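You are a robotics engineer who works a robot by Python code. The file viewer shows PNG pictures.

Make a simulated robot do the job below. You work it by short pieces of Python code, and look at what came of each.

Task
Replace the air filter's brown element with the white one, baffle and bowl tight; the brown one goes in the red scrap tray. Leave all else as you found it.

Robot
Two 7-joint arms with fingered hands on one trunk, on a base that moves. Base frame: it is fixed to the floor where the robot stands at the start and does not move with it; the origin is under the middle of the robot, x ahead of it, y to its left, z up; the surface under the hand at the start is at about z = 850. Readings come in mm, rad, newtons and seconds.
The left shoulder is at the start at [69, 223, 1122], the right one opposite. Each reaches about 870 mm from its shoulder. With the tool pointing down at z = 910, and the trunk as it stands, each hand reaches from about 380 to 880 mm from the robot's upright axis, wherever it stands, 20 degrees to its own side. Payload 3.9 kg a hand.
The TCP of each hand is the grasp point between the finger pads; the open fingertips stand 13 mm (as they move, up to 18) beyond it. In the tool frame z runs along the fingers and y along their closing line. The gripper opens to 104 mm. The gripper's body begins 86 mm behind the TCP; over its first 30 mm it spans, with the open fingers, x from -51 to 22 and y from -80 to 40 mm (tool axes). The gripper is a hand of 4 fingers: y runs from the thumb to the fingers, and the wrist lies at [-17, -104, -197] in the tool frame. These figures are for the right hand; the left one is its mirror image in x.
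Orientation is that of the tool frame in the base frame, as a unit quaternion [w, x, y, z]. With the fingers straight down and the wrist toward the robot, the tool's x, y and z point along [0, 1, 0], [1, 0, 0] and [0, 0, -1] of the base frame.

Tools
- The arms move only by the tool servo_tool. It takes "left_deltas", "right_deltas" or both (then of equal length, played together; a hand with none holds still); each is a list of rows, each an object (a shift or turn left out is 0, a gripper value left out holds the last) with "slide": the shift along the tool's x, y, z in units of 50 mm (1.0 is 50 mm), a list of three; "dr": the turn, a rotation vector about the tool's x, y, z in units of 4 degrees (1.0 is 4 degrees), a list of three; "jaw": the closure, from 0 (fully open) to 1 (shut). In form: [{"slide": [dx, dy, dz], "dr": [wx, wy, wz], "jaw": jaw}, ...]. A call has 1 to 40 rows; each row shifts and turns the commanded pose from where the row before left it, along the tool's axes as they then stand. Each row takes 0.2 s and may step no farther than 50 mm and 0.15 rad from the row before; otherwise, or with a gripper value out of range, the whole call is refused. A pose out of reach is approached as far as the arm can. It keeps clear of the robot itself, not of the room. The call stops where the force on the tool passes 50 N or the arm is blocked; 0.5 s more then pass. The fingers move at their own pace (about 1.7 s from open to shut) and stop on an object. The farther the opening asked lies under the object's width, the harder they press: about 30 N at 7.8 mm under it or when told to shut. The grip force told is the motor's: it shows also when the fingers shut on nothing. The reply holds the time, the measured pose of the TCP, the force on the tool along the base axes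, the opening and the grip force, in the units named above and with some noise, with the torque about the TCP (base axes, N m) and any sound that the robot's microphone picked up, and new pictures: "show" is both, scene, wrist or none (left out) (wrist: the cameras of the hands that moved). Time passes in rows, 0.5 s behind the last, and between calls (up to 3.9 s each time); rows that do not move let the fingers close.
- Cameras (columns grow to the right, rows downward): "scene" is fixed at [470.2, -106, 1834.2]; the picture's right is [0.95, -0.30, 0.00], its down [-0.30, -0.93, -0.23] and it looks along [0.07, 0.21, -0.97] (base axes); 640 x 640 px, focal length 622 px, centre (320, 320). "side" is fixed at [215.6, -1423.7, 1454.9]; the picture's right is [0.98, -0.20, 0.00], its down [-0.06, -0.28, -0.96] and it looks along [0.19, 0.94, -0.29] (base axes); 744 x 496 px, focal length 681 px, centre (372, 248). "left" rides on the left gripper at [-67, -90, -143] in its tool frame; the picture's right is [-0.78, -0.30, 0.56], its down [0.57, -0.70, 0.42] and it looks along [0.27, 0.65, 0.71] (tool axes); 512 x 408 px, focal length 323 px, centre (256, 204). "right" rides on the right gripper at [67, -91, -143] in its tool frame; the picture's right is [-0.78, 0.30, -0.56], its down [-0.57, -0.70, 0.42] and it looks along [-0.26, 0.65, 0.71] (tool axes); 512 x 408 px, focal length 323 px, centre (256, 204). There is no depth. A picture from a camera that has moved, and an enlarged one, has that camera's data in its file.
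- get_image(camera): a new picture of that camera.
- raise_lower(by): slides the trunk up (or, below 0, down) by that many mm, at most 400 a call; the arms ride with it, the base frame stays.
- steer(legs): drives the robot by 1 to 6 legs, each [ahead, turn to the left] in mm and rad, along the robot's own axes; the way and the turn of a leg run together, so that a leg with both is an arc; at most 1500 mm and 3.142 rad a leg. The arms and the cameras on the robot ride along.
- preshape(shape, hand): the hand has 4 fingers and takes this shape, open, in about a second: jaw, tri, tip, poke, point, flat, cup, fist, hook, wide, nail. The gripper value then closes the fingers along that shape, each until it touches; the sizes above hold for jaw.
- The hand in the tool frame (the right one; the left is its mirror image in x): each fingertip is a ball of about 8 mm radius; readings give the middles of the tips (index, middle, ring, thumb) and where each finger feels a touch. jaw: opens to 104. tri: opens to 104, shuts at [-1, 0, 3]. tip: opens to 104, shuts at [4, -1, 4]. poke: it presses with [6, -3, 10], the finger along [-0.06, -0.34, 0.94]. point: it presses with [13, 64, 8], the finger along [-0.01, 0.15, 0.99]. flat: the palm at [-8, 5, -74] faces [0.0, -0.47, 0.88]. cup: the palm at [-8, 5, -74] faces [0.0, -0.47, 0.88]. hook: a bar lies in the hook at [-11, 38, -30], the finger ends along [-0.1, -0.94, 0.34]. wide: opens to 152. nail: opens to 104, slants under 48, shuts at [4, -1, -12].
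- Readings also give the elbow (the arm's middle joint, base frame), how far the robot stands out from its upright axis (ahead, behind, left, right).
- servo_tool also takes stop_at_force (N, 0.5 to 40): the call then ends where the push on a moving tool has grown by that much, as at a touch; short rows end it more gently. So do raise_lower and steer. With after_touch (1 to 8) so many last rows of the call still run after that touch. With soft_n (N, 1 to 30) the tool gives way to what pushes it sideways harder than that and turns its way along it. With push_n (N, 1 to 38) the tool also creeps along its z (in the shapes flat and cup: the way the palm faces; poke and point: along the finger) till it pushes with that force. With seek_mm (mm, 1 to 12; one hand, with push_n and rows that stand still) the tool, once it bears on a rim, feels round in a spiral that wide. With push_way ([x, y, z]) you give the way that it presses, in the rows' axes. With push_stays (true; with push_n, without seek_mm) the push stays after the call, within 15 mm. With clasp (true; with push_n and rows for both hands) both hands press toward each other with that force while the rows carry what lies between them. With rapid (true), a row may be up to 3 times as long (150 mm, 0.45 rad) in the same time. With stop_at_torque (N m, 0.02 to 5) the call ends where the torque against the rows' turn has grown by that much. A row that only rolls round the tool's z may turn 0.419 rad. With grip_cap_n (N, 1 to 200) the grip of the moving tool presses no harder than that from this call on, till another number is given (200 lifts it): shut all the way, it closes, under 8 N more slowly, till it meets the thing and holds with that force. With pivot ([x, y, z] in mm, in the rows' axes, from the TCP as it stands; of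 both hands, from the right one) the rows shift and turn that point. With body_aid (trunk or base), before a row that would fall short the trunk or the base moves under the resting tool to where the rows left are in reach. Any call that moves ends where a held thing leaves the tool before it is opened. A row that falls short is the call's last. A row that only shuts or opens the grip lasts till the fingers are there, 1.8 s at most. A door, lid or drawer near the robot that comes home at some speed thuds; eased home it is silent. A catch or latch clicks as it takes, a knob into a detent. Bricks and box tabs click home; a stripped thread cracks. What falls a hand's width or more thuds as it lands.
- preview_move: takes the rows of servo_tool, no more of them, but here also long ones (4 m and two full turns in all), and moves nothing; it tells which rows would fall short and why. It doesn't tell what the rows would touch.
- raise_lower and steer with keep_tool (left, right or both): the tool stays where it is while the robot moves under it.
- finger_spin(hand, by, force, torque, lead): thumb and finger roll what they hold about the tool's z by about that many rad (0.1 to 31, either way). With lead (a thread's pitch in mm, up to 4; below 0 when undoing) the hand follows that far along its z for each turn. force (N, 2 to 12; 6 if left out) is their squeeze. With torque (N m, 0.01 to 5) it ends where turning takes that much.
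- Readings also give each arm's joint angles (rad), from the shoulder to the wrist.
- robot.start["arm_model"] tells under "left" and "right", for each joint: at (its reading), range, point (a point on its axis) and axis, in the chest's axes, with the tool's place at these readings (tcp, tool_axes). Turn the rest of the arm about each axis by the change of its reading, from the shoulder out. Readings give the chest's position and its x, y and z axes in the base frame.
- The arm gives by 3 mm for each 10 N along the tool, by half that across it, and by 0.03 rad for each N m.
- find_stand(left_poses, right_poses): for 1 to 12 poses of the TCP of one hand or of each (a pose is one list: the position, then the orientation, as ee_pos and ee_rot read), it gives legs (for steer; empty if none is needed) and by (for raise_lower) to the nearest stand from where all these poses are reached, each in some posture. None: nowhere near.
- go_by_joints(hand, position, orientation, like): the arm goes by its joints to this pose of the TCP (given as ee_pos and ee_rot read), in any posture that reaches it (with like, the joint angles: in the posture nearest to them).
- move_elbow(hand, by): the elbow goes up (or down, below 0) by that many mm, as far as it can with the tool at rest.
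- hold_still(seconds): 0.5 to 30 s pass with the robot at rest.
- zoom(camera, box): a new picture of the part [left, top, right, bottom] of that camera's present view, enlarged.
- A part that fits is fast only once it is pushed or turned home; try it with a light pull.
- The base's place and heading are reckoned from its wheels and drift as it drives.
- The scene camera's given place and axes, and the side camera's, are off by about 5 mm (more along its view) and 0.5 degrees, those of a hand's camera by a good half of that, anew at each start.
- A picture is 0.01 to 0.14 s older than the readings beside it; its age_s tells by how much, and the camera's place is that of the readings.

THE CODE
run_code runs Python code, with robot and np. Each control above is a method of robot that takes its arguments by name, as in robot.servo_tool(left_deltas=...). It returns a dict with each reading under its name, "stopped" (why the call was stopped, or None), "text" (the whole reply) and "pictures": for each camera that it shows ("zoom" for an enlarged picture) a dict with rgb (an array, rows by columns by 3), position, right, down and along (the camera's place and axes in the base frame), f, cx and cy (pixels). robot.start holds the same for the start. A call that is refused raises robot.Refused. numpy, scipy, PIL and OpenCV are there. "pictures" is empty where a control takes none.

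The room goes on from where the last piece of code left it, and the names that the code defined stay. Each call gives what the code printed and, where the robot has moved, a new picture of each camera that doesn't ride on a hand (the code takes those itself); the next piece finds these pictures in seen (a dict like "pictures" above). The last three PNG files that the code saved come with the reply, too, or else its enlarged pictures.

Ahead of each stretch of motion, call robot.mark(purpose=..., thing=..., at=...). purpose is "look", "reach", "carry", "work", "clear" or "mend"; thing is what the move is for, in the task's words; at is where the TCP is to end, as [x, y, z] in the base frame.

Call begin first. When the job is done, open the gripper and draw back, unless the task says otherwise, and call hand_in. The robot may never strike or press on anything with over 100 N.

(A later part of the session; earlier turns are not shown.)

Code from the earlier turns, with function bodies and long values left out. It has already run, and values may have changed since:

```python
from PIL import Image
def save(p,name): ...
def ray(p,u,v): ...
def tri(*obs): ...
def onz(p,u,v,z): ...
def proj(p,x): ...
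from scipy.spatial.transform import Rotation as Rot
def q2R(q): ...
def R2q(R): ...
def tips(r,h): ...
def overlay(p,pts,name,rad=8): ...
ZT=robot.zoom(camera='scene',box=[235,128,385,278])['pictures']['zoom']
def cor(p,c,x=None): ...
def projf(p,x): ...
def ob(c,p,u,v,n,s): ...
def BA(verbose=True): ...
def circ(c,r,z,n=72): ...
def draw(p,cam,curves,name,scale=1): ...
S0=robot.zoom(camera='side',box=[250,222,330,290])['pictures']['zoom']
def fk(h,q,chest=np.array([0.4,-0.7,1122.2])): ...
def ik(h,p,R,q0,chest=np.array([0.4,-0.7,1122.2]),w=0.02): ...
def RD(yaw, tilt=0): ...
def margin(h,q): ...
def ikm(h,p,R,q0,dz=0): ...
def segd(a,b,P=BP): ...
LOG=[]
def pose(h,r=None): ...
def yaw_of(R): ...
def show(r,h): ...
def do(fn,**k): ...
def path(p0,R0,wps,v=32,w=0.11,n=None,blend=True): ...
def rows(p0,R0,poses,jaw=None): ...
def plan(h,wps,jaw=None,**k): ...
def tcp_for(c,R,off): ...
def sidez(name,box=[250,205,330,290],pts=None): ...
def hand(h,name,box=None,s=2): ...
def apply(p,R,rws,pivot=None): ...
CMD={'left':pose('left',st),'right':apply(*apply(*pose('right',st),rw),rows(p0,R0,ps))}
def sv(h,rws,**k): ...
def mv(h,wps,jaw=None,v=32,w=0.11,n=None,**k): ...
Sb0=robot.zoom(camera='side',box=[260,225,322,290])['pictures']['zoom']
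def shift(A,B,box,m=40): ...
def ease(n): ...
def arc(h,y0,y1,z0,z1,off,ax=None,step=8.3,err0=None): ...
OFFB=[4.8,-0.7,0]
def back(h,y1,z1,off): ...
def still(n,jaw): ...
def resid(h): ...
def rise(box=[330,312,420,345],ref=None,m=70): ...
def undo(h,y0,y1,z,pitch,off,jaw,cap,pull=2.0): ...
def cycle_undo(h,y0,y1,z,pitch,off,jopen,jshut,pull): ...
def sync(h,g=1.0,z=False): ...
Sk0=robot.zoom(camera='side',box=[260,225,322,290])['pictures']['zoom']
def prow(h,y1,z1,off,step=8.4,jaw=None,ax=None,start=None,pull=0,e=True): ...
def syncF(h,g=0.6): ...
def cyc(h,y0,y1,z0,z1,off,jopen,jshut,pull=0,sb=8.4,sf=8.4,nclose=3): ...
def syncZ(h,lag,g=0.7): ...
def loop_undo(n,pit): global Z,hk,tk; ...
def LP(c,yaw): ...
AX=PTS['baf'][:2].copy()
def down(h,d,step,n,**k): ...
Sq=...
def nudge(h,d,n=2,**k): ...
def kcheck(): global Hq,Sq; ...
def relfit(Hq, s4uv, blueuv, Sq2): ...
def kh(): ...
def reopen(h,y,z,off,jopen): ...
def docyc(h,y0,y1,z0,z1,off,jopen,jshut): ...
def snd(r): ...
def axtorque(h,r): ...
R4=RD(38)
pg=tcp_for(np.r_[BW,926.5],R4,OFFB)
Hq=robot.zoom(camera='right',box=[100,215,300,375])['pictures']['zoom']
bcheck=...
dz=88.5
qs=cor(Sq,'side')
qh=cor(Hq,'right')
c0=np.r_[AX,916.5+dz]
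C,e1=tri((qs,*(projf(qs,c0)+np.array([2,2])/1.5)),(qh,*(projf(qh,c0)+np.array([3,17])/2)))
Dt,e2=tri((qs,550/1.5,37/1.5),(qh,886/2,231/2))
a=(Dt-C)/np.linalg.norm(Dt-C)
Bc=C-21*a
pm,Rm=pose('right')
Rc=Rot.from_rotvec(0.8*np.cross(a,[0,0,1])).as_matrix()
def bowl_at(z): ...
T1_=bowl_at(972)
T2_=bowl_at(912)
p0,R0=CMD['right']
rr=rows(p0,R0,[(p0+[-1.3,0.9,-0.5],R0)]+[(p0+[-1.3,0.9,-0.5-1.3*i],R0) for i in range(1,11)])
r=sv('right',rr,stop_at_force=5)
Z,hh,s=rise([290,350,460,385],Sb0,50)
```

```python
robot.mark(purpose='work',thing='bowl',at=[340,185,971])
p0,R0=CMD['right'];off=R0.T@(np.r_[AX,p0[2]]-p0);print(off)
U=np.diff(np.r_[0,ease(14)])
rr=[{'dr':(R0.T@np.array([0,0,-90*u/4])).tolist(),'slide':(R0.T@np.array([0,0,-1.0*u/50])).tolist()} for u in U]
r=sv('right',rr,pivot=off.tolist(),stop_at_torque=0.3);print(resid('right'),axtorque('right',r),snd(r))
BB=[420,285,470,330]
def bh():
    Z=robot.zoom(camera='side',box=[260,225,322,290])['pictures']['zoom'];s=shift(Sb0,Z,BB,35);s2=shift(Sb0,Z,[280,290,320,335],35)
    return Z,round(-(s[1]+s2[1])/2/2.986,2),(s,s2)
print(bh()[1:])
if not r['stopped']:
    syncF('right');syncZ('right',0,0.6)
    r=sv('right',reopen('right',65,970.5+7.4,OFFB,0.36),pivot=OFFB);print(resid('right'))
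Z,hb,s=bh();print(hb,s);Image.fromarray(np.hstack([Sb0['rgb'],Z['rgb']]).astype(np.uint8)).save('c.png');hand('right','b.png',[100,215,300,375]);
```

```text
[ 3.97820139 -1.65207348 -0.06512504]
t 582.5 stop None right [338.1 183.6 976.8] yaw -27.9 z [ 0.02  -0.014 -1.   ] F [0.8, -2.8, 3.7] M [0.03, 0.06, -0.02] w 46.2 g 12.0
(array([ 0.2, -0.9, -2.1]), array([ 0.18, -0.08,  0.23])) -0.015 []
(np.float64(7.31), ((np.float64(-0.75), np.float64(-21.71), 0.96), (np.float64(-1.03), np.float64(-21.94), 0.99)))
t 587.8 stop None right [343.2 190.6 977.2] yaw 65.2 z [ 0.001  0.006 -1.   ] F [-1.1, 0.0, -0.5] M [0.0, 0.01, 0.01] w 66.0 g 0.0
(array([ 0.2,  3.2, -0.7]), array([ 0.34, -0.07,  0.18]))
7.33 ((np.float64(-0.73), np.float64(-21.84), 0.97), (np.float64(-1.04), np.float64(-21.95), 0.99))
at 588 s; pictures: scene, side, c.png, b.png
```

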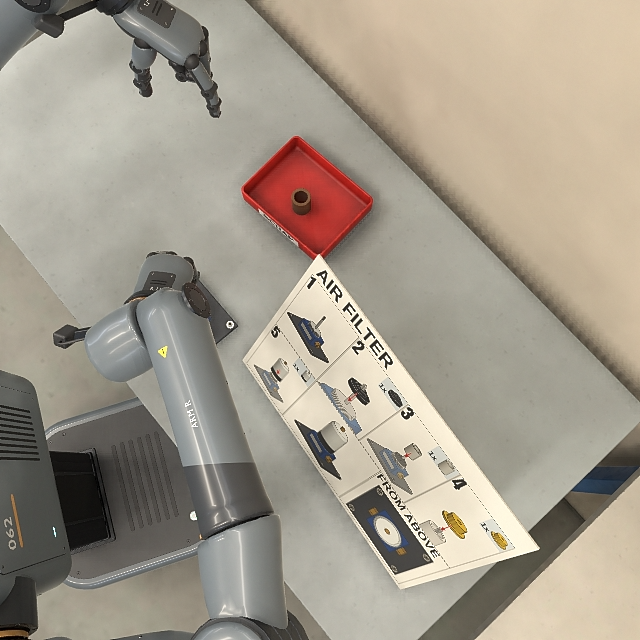

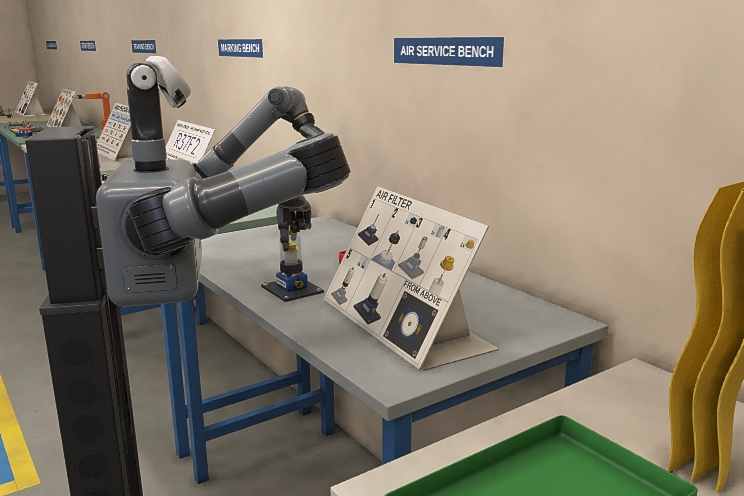

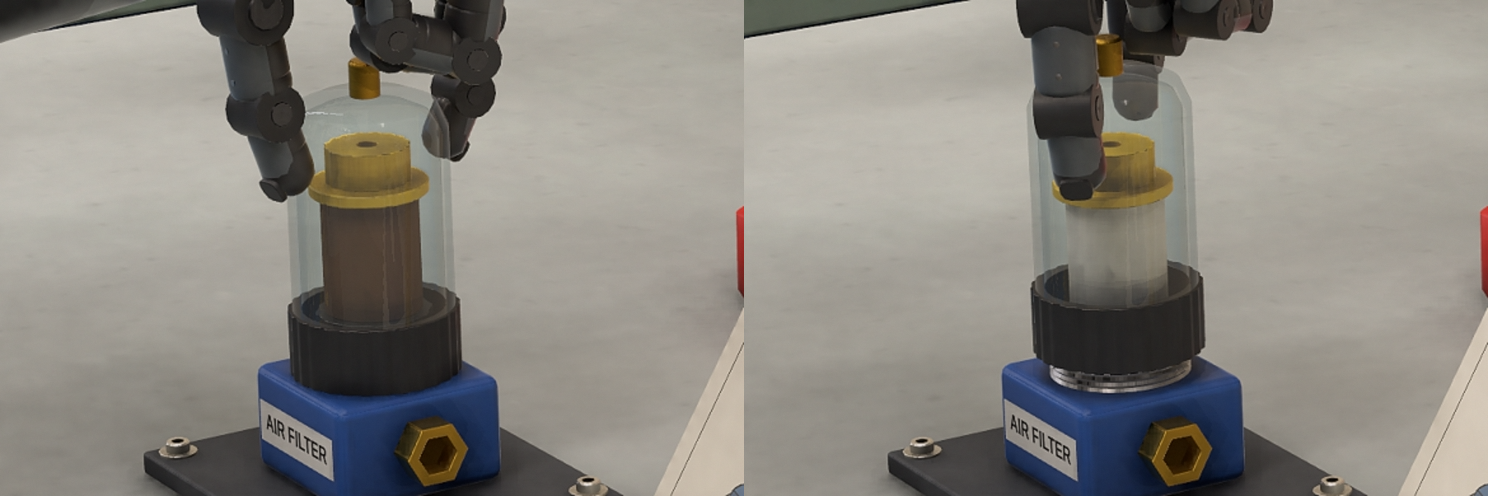

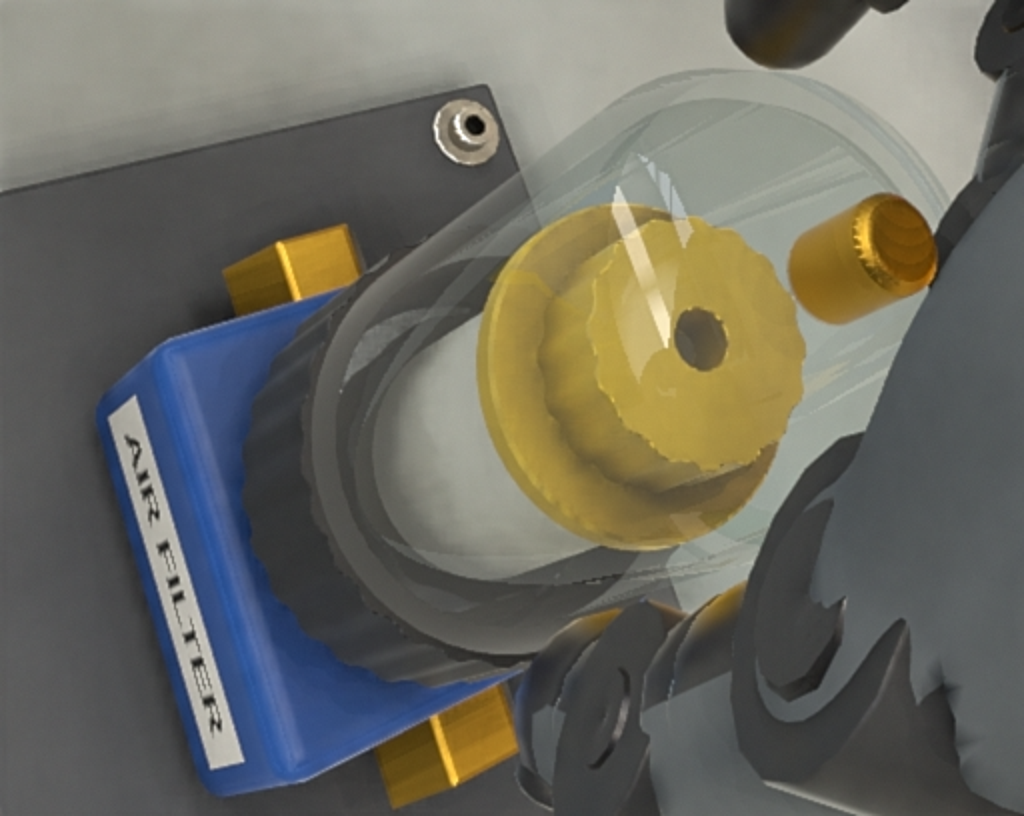

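```python
def centre(h,off,z,jaw):
    p0,R0=CMD[h];c0=p0+R0@np.array(off);return [{'slide':(R0.T@(np.r_[AX,z]-c0)/50).tolist(),'jaw':jaw}]
def docyc2(h,y0,y1,z0,z1,off,jopen,jshut):
    a=centre(h,off,z0,jshut)+still(3,jshut);s=apply(*CMD[h],a,off)
    b=prow(h,y1,z1,off,start=s);s=apply(*s,b,off)
    return a+b+still(2,jopen)+prow(h,y0,z1,off,8.4,jopen,start=s)
for i in range(14):
    syncF('right');syncZ('right',0,0.5)
    r=sv('right',docyc2('right',70,-30,970.8+hb,970.8+hb-0.56,OFFB,0.37,0.7),pivot=OFFB)
    Z,hh,s=bh();print('   rise',hh,s[0][2],s[1][2],resid('right')[0],snd(r))
    ok=(not r['stopped']) and 0.3<hb-hh<0.8;hb=hh
    if not ok or hh<1.0: break
Image.fromarray(np.hstack([Sb0['rgb'],Z['rgb']]).astype(np.uint8)).save('c.png');hand('right','b.png',[100,215,300,375]);
```

```text
t 595.6 stop None right [340.5 188.6 977.7] yaw 70.1 z [-0.001  0.006 -1.   ] F [-0.4, -0.1, -0.5] M [-0.02, -0.02, 0.03] w 68.8 g 0.0
   rise 6.76 0.96 0.99 [-2.6  0.8  0.1] []
t 603.4 stop None right [344.4 186.  978.3] yaw 70.1 z [ 0.004  0.001 -1.   ] F [0.6, 0.3, 0.9] M [-0.01, -0.01, -0.01] w 68.5 g 0.1
   rise 6.29 0.97 0.99 [ 1.3 -1.8  1.3] []
t 611.5 stop None right [342.5 188.2 978.7] yaw 70.1 z [ 0.003  0.004 -1.   ] F [-0.5, -0.4, 0.5] M [0.01, 0.01, 0.03] w 66.3 g 0.0
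   rise 5.67 0.96 0.98 [-0.6  0.4  2.2] []
t 619.5 stop None right [342.3 188.5 977.4] yaw 70.1 z [ 0.003  0.004 -1.   ] F [-0.7, 0.0, -0.2] M [-0.01, -0.02, 0.01] w 68.7 g 0.0
   rise 5.15 0.97 0.99 [-0.8  0.7  1.5] []
t 628.1 stop None right [342.5 187.7 976.8] yaw 70.1 z [ 0.002  0.002 -1.   ] F [1.1, -0.6, -0.5] M [0.0, 0.01, -0.01] w 70.0 g 0.2
   rise 4.63 0.97 0.99 [-0.6 -0.1  1.4] []
t 636.8 stop None right [343.7 188.  975.7] yaw 70.4 z [ 0.002  0.002 -1.   ] F [0.5, 0.5, -0.1] M [0.02, 0.01, -0.03] w 68.3 g 0.1
   rise 4.11 0.96 0.98 [0.6 0.2 0.8] []
t 645.5 stop None right [343.5 187.  976.4] yaw 70.1 z [ 0.003  0.004 -1.   ] F [0.0, 0.3, 0.1] M [-0.02, 0.01, 0.02] w 68.4 g 0.1
   rise 3.57 0.97 0.98 [ 0.4 -0.8  2. ] []
t 653.6 stop None right [343.5 188.4 973. ] yaw 70.2 z [-0.001  0.006 -1.   ] F [-0.4, -0.5, -0.5] M [0.01, -0.02, 0.0] w 69.3 g 0.0
   rise 3.07 0.97 0.99 [ 0.4  0.6 -0.8] []
t 662.2 stop None right [345.  187.9 974.6] yaw 70.1 z [ 0.005  0.005 -1.   ] F [-0.1, 0.9, 0.2] M [-0.01, 0.01, 0.0] w 66.5 g 0.1
   rise 2.61 0.96 0.98 [1.9 0.1 1.3] []
t 670.3 stop None right [342.6 186.8 974.3] yaw 70.0 z [ 0.001  0.006 -1.   ] F [0.3, 0.0, -0.7] M [0.01, 0.04, -0.03] w 68.4 g 0.0
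   rise 2.02 0.97 0.99 [-0.5 -1.   1.4] []
t 678.4 stop None right [340.9 188.5 973.4] yaw 70.1 z [ 0.001  0.008 -1.   ] F [0.2, 0.1, -0.8] M [0.03, 0.05, -0.03] w 66.5 g 0.0
   rise 1.49 0.97 0.99 [-2.2  0.7  1.1] []
t 686.3 stop None right [342.5 188.  972. ] yaw 70.1 z [ 0.005  0.003 -1.   ] F [-0.9, 0.1, 0.6] M [0.02, -0.02, -0.01] w 68.5 g 0.1
   rise 1.01 0.96 0.98 [-0.6  0.2  0.3] []
t 695.0 stop None right [345.  187.2 970.7] yaw 70.1 z [ 0.004  0.01  -1.   ] F [0.0, -1.1, -0.7] M [0.0, -0.02, 0.01] w 68.2 g 0.1
   rise 0.43 0.98 0.99 [ 1.9 -0.6 -0.5] []
at 695 s; pictures: scene, side, c.png, b.png
```

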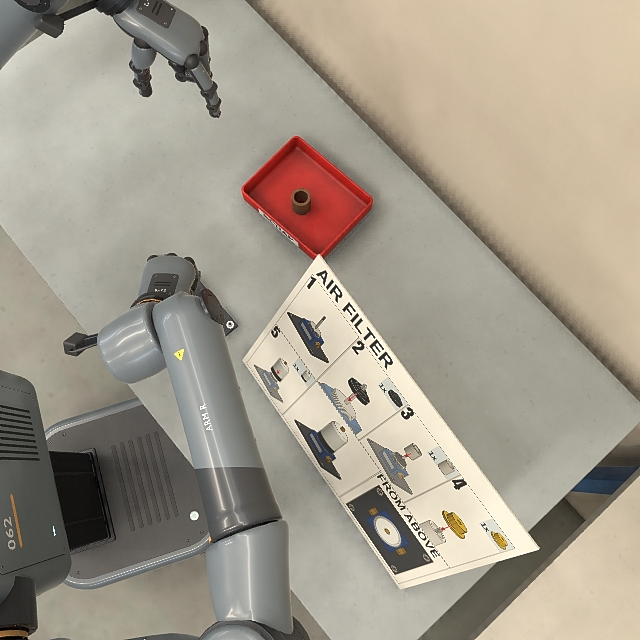

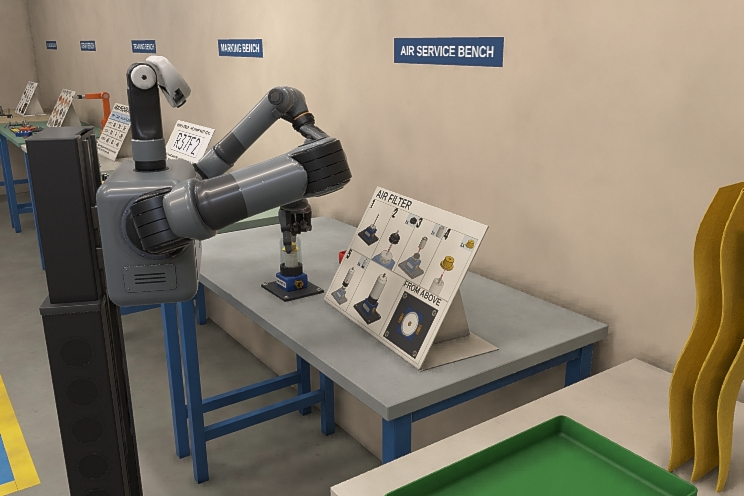

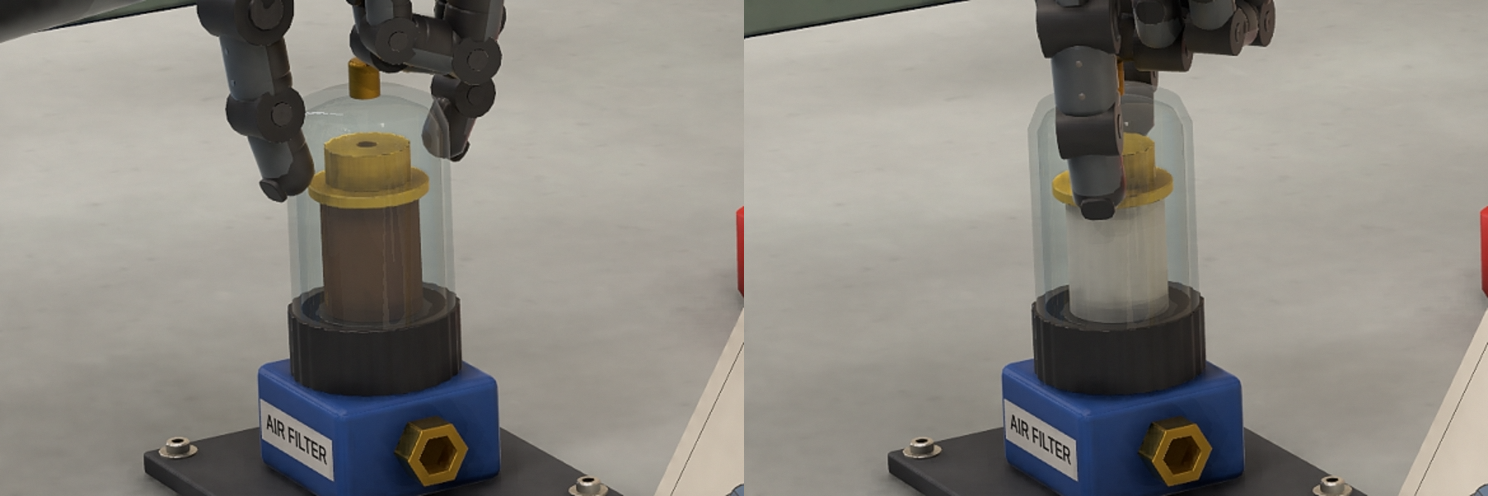

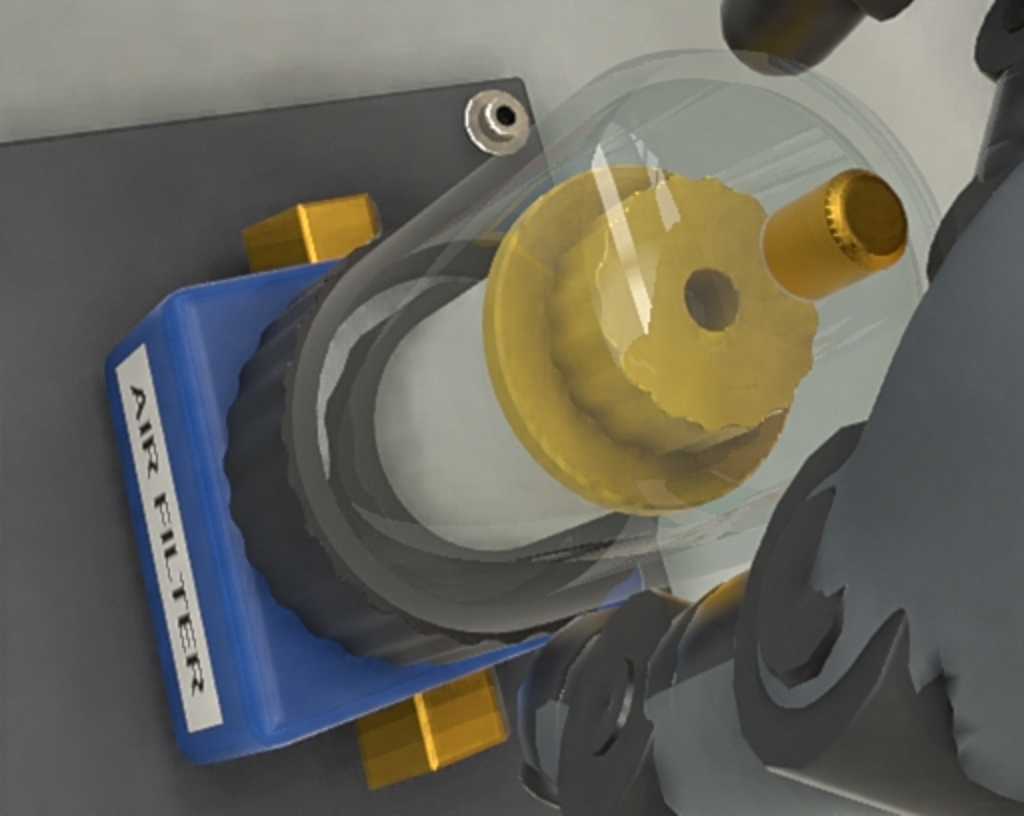

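```python
syncF('right');syncZ('right',0,0.5)
r=sv('right',centre('right',OFFB,971.3,0.5)+still(5,1.0),grip_cap_n=26)
r=sv('right',prow('right',-28,970.9,OFFB,4),pivot=OFFB,stop_at_torque=0.33);print('axis torque',axtorque('right',r),snd(r))
Z,hh,s=bh();print(hh,s)
Hb4=robot.zoom(camera='right',box=[100,215,300,375])['pictures']['zoom'];save(Hb4,'b.png')
Image.fromarray(np.hstack([Sb0['rgb'],Z['rgb']]).astype(np.uint8)).save('c.png')
```

```text
t 697.4 stop None right [342.1 188.3 972.9] yaw 69.9 z [ 0.     0.002 -1.   ] F [-2.5, 1.6, 0.1] M [0.06, 0.03, -0.05] w 40.4 g 26.0
t 703.1 stop stopped in row 21 (right hand): the torque grew by the amount asked; the commanded pose is now the measured one right [338.7 185.7 973.1] yaw -6.6 z [ 0.006  0.002 -1.   ] F [0.3, 1.4, -0.6] M [0.02, 0.0, 0.4] w 40.1 g 26.0
axis torque 0.401 []
0.01 ((np.float64(0.33), np.float64(-0.15), 0.96), (np.float64(0.05), np.float64(0.1), 0.99))
at 703 s; pictures: scene, side, b.png, c.png
```

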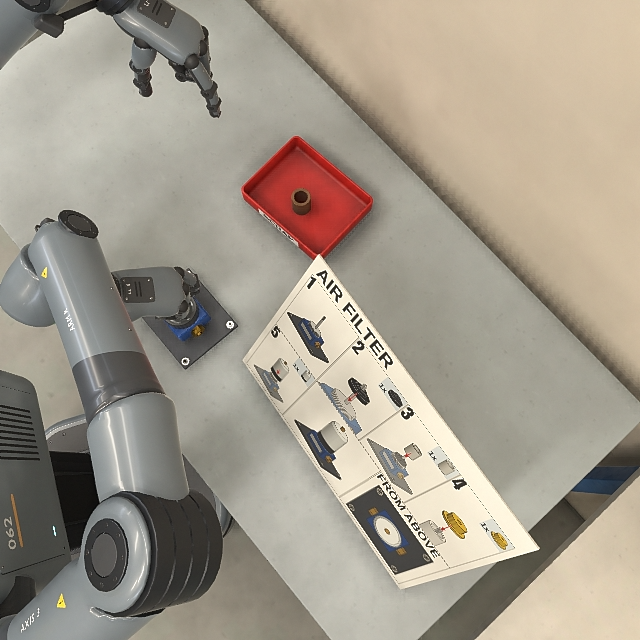

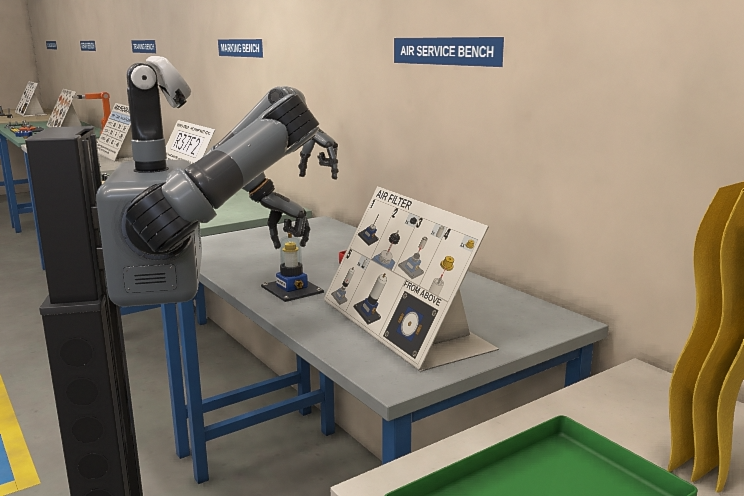

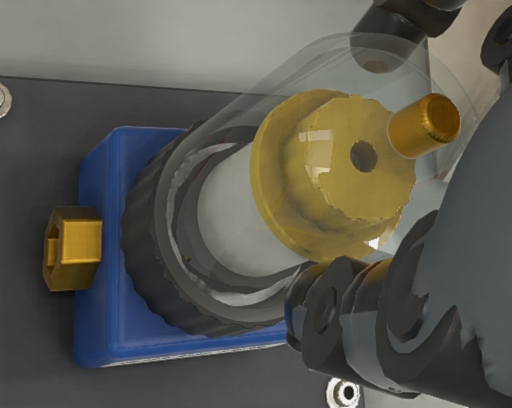

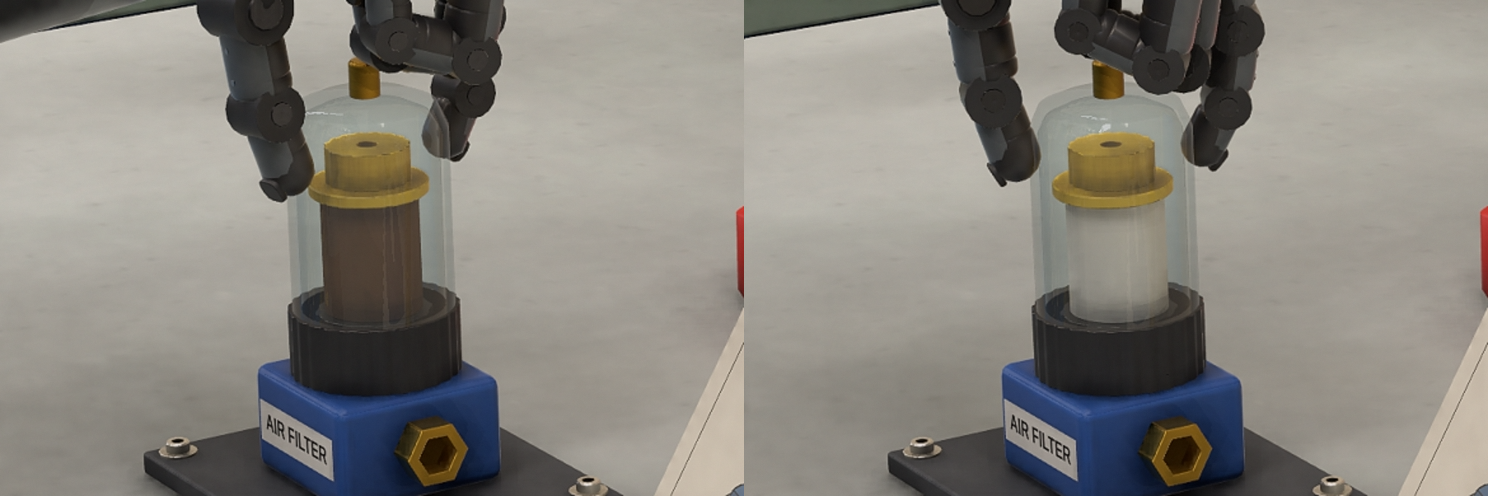

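```python
for i in range(5):
    r=sv('right',[{'dr':[0,0,0.4]}]*2,pivot=OFFB);m=axtorque('right',r);print('  axis torque',m,snd(r))
    if r['stopped'] or m>0.52 or snd(r): break
Z,hh,s=bh();print(hh,s)
Hb5=robot.zoom(camera='right',box=[100,215,300,375])['pictures']['zoom']
Image.fromarray(np.hstack([Hb4['rgb'],Hb5['rgb']]).astype(np.uint8)).save('b.png')
```

```text
t 703.7 stop None right [338.5 185.5 973.1] yaw -9.8 z [ 0.006  0.002 -1.   ] F [0.9, 1.3, -0.8] M [0.01, -0.01, 0.33] w 40.1 g 25.4
  axis torque 0.333 []
t 704.8 stop None right [338.2 185.8 973.2] yaw -12.9 z [ 0.006  0.002 -1.   ] F [2.7, 0.7, -0.5] M [0.01, -0.04, 0.45] w 39.9 g 25.8
  axis torque 0.458 []
t 705.5 stop None right [338.3 184.6 972.7] yaw -15.4 z [ 0.007  0.    -1.   ] F [3.8, 1.3, -0.6] M [0.04, -0.06, 0.74] w 39.8 g 25.9
  axis torque 0.756 []
-0.0 ((np.float64(0.19), np.float64(0.11), 0.97), (np.float64(-0.1), np.float64(-0.11), 0.99))
at 705 s; pictures: scene, side, b.png
```

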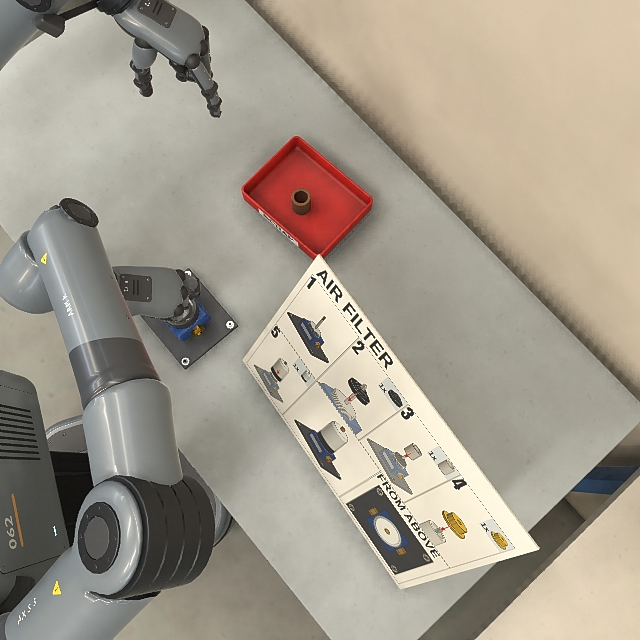

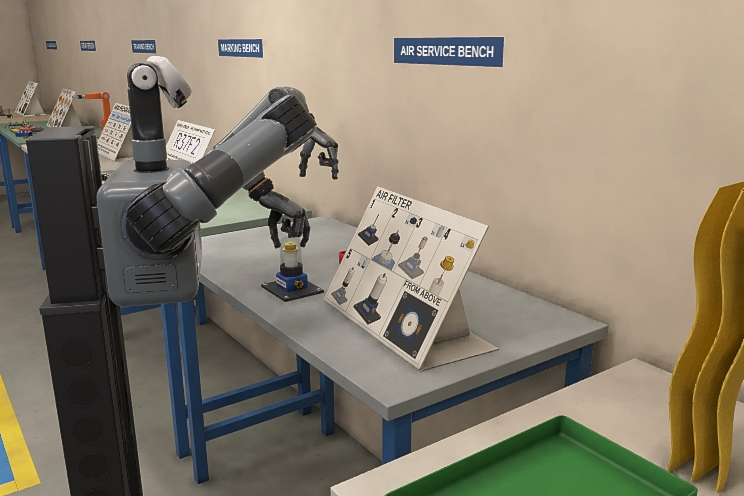

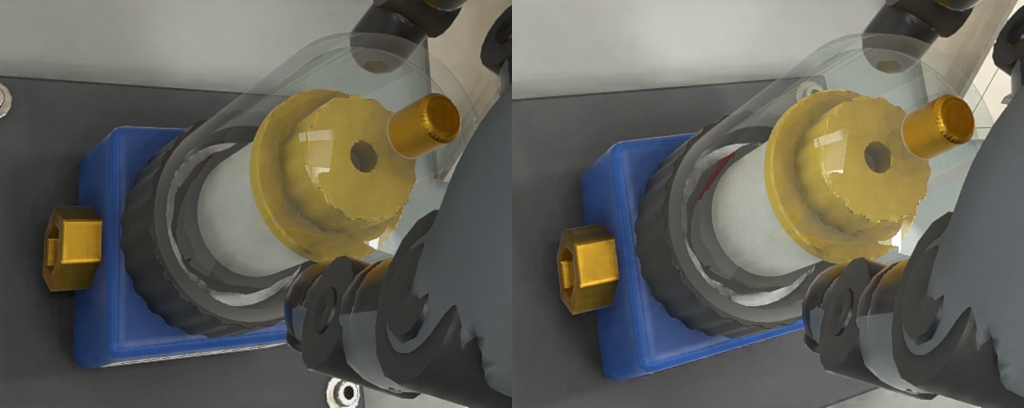

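```python
p0,R0=CMD['right'];END=(np.array([345.,70,1100]),RD(15))
robot.mark(purpose='clear',thing='bowl',at=END[0].tolist())
ps=path(p0,R0,[(p0+[0,0,25],R0),(p0+[0,0,55],R0),([341,140,1075],RD(-2)),END],v=26)
r=sv('right',still(4,0.25)+rows(p0,R0,ps,jaw=0.0))
print([(i,l) for i,(fn,t) in enumerate(LOG) for l in t.split('\n') if any(w in l.lower() for w in ['sound','heard','crack','click','thud','micro'])])
Sf=robot.zoom(camera='side',box=[250,222,330,290])['pictures']['zoom'];Tf=robot.zoom(camera='scene',box=[135,265,225,355])['pictures']['zoom']
Image.fromarray(np.hstack([S0['rgb'],Sf['rgb']]).astype(np.uint8)).save('a.png')
ZT2=robot.zoom(camera='scene',box=[235,128,385,278])['pictures']['zoom']
Image.fromarray(np.hstack([ZT['rgb'],ZT2['rgb']]).astype(np.uint8)).save('b.png')
hand('right','c.png');print(bh()[1:], shift(Sk0,robot.zoom(camera='side',box=[260,225,322,290])['pictures']['zoom'],[340,128,396,160],12))
```

```text
t 709.8 stop None right [ 341.7   72.2 1100.4] yaw 14.4 z [ 0.004 -0.001 -1.   ] F [-0.2, 1.1, -0.4] M [-0.02, -0.02, 0.01] w 94.3 g 0.0
[]
(np.float64(0.01), ((np.float64(0.21), np.float64(0.11), 0.97), (np.float64(-0.05), np.float64(-0.14), 0.99))) (np.float64(-0.12), np.float64(-0.04), 0.9)
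at 716 s; pictures: scene, side, a.png, b.png, c.png
```

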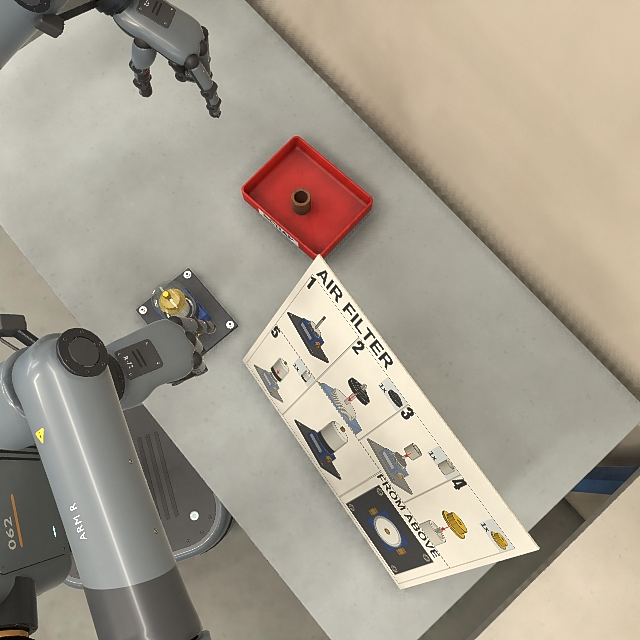

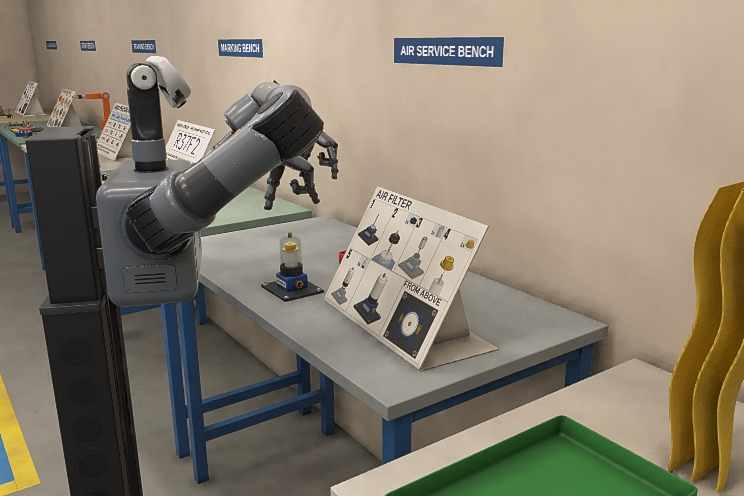

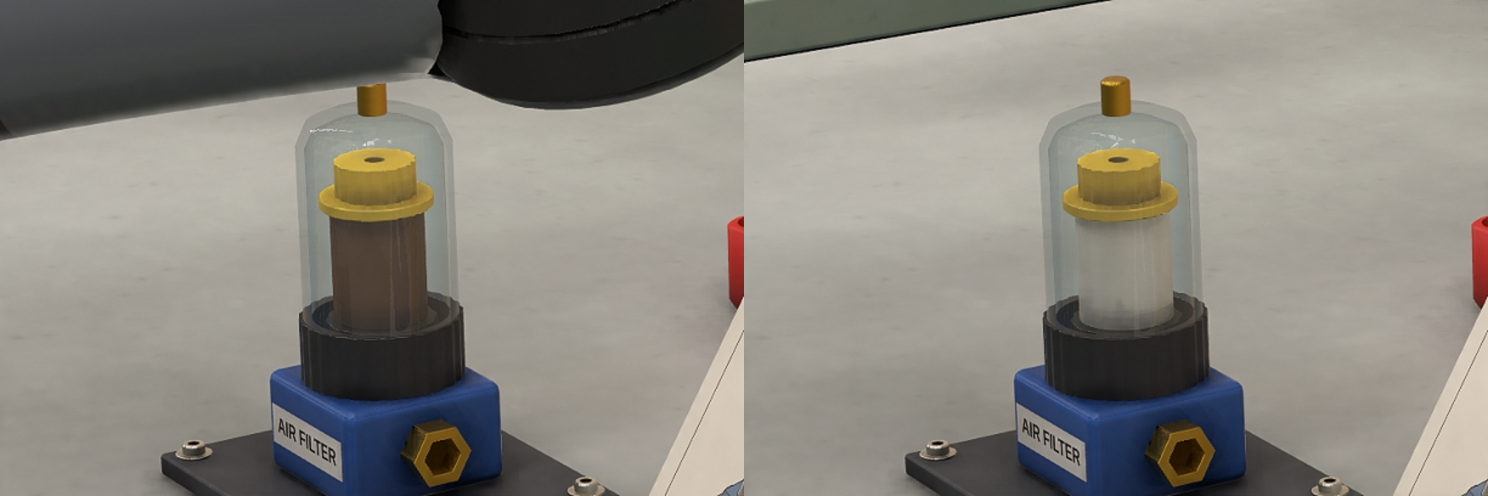

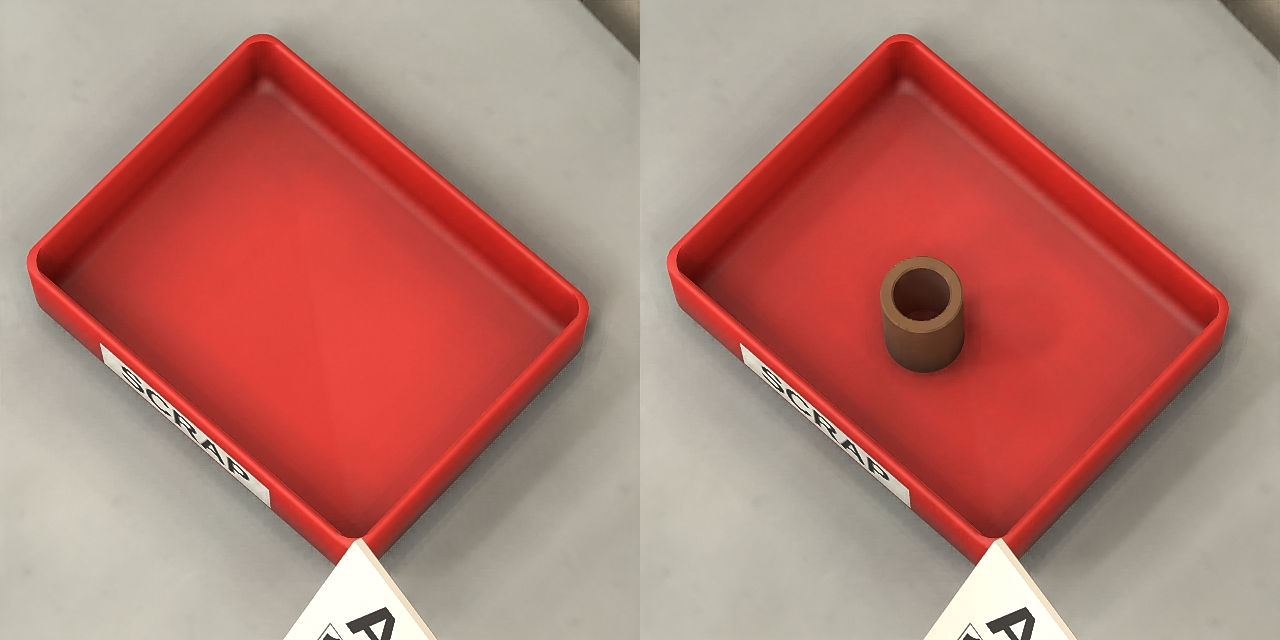

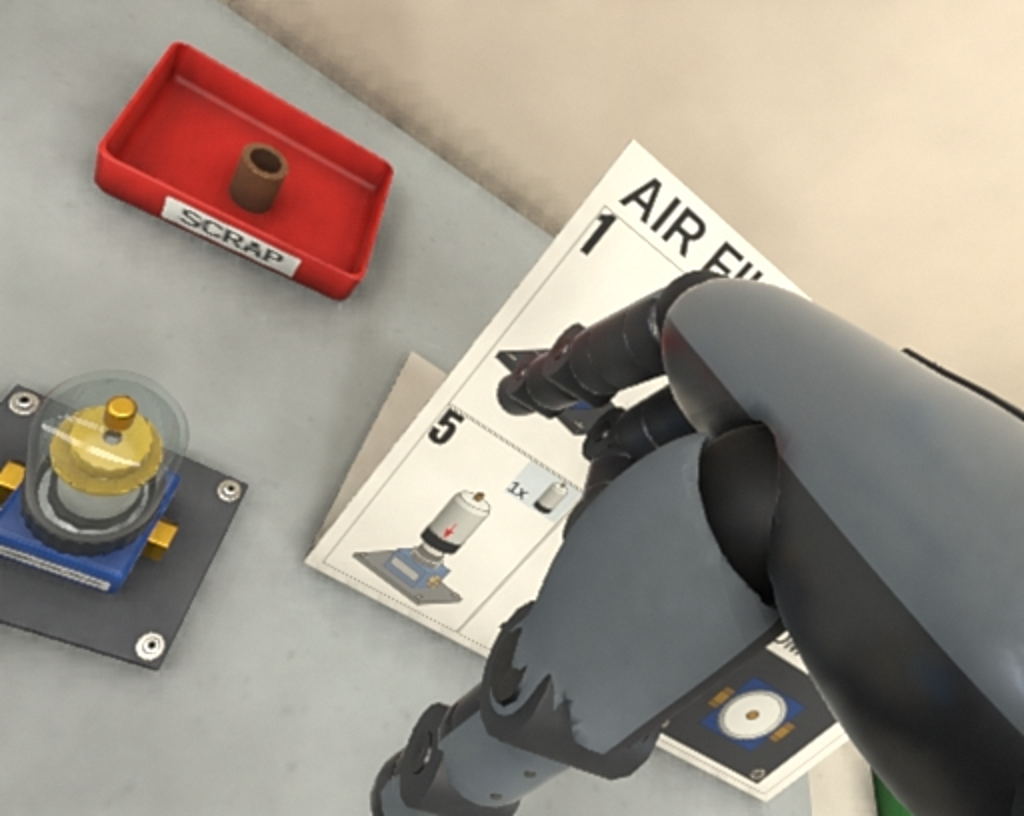

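Request:
hand_in()

```text
Handed in.
```

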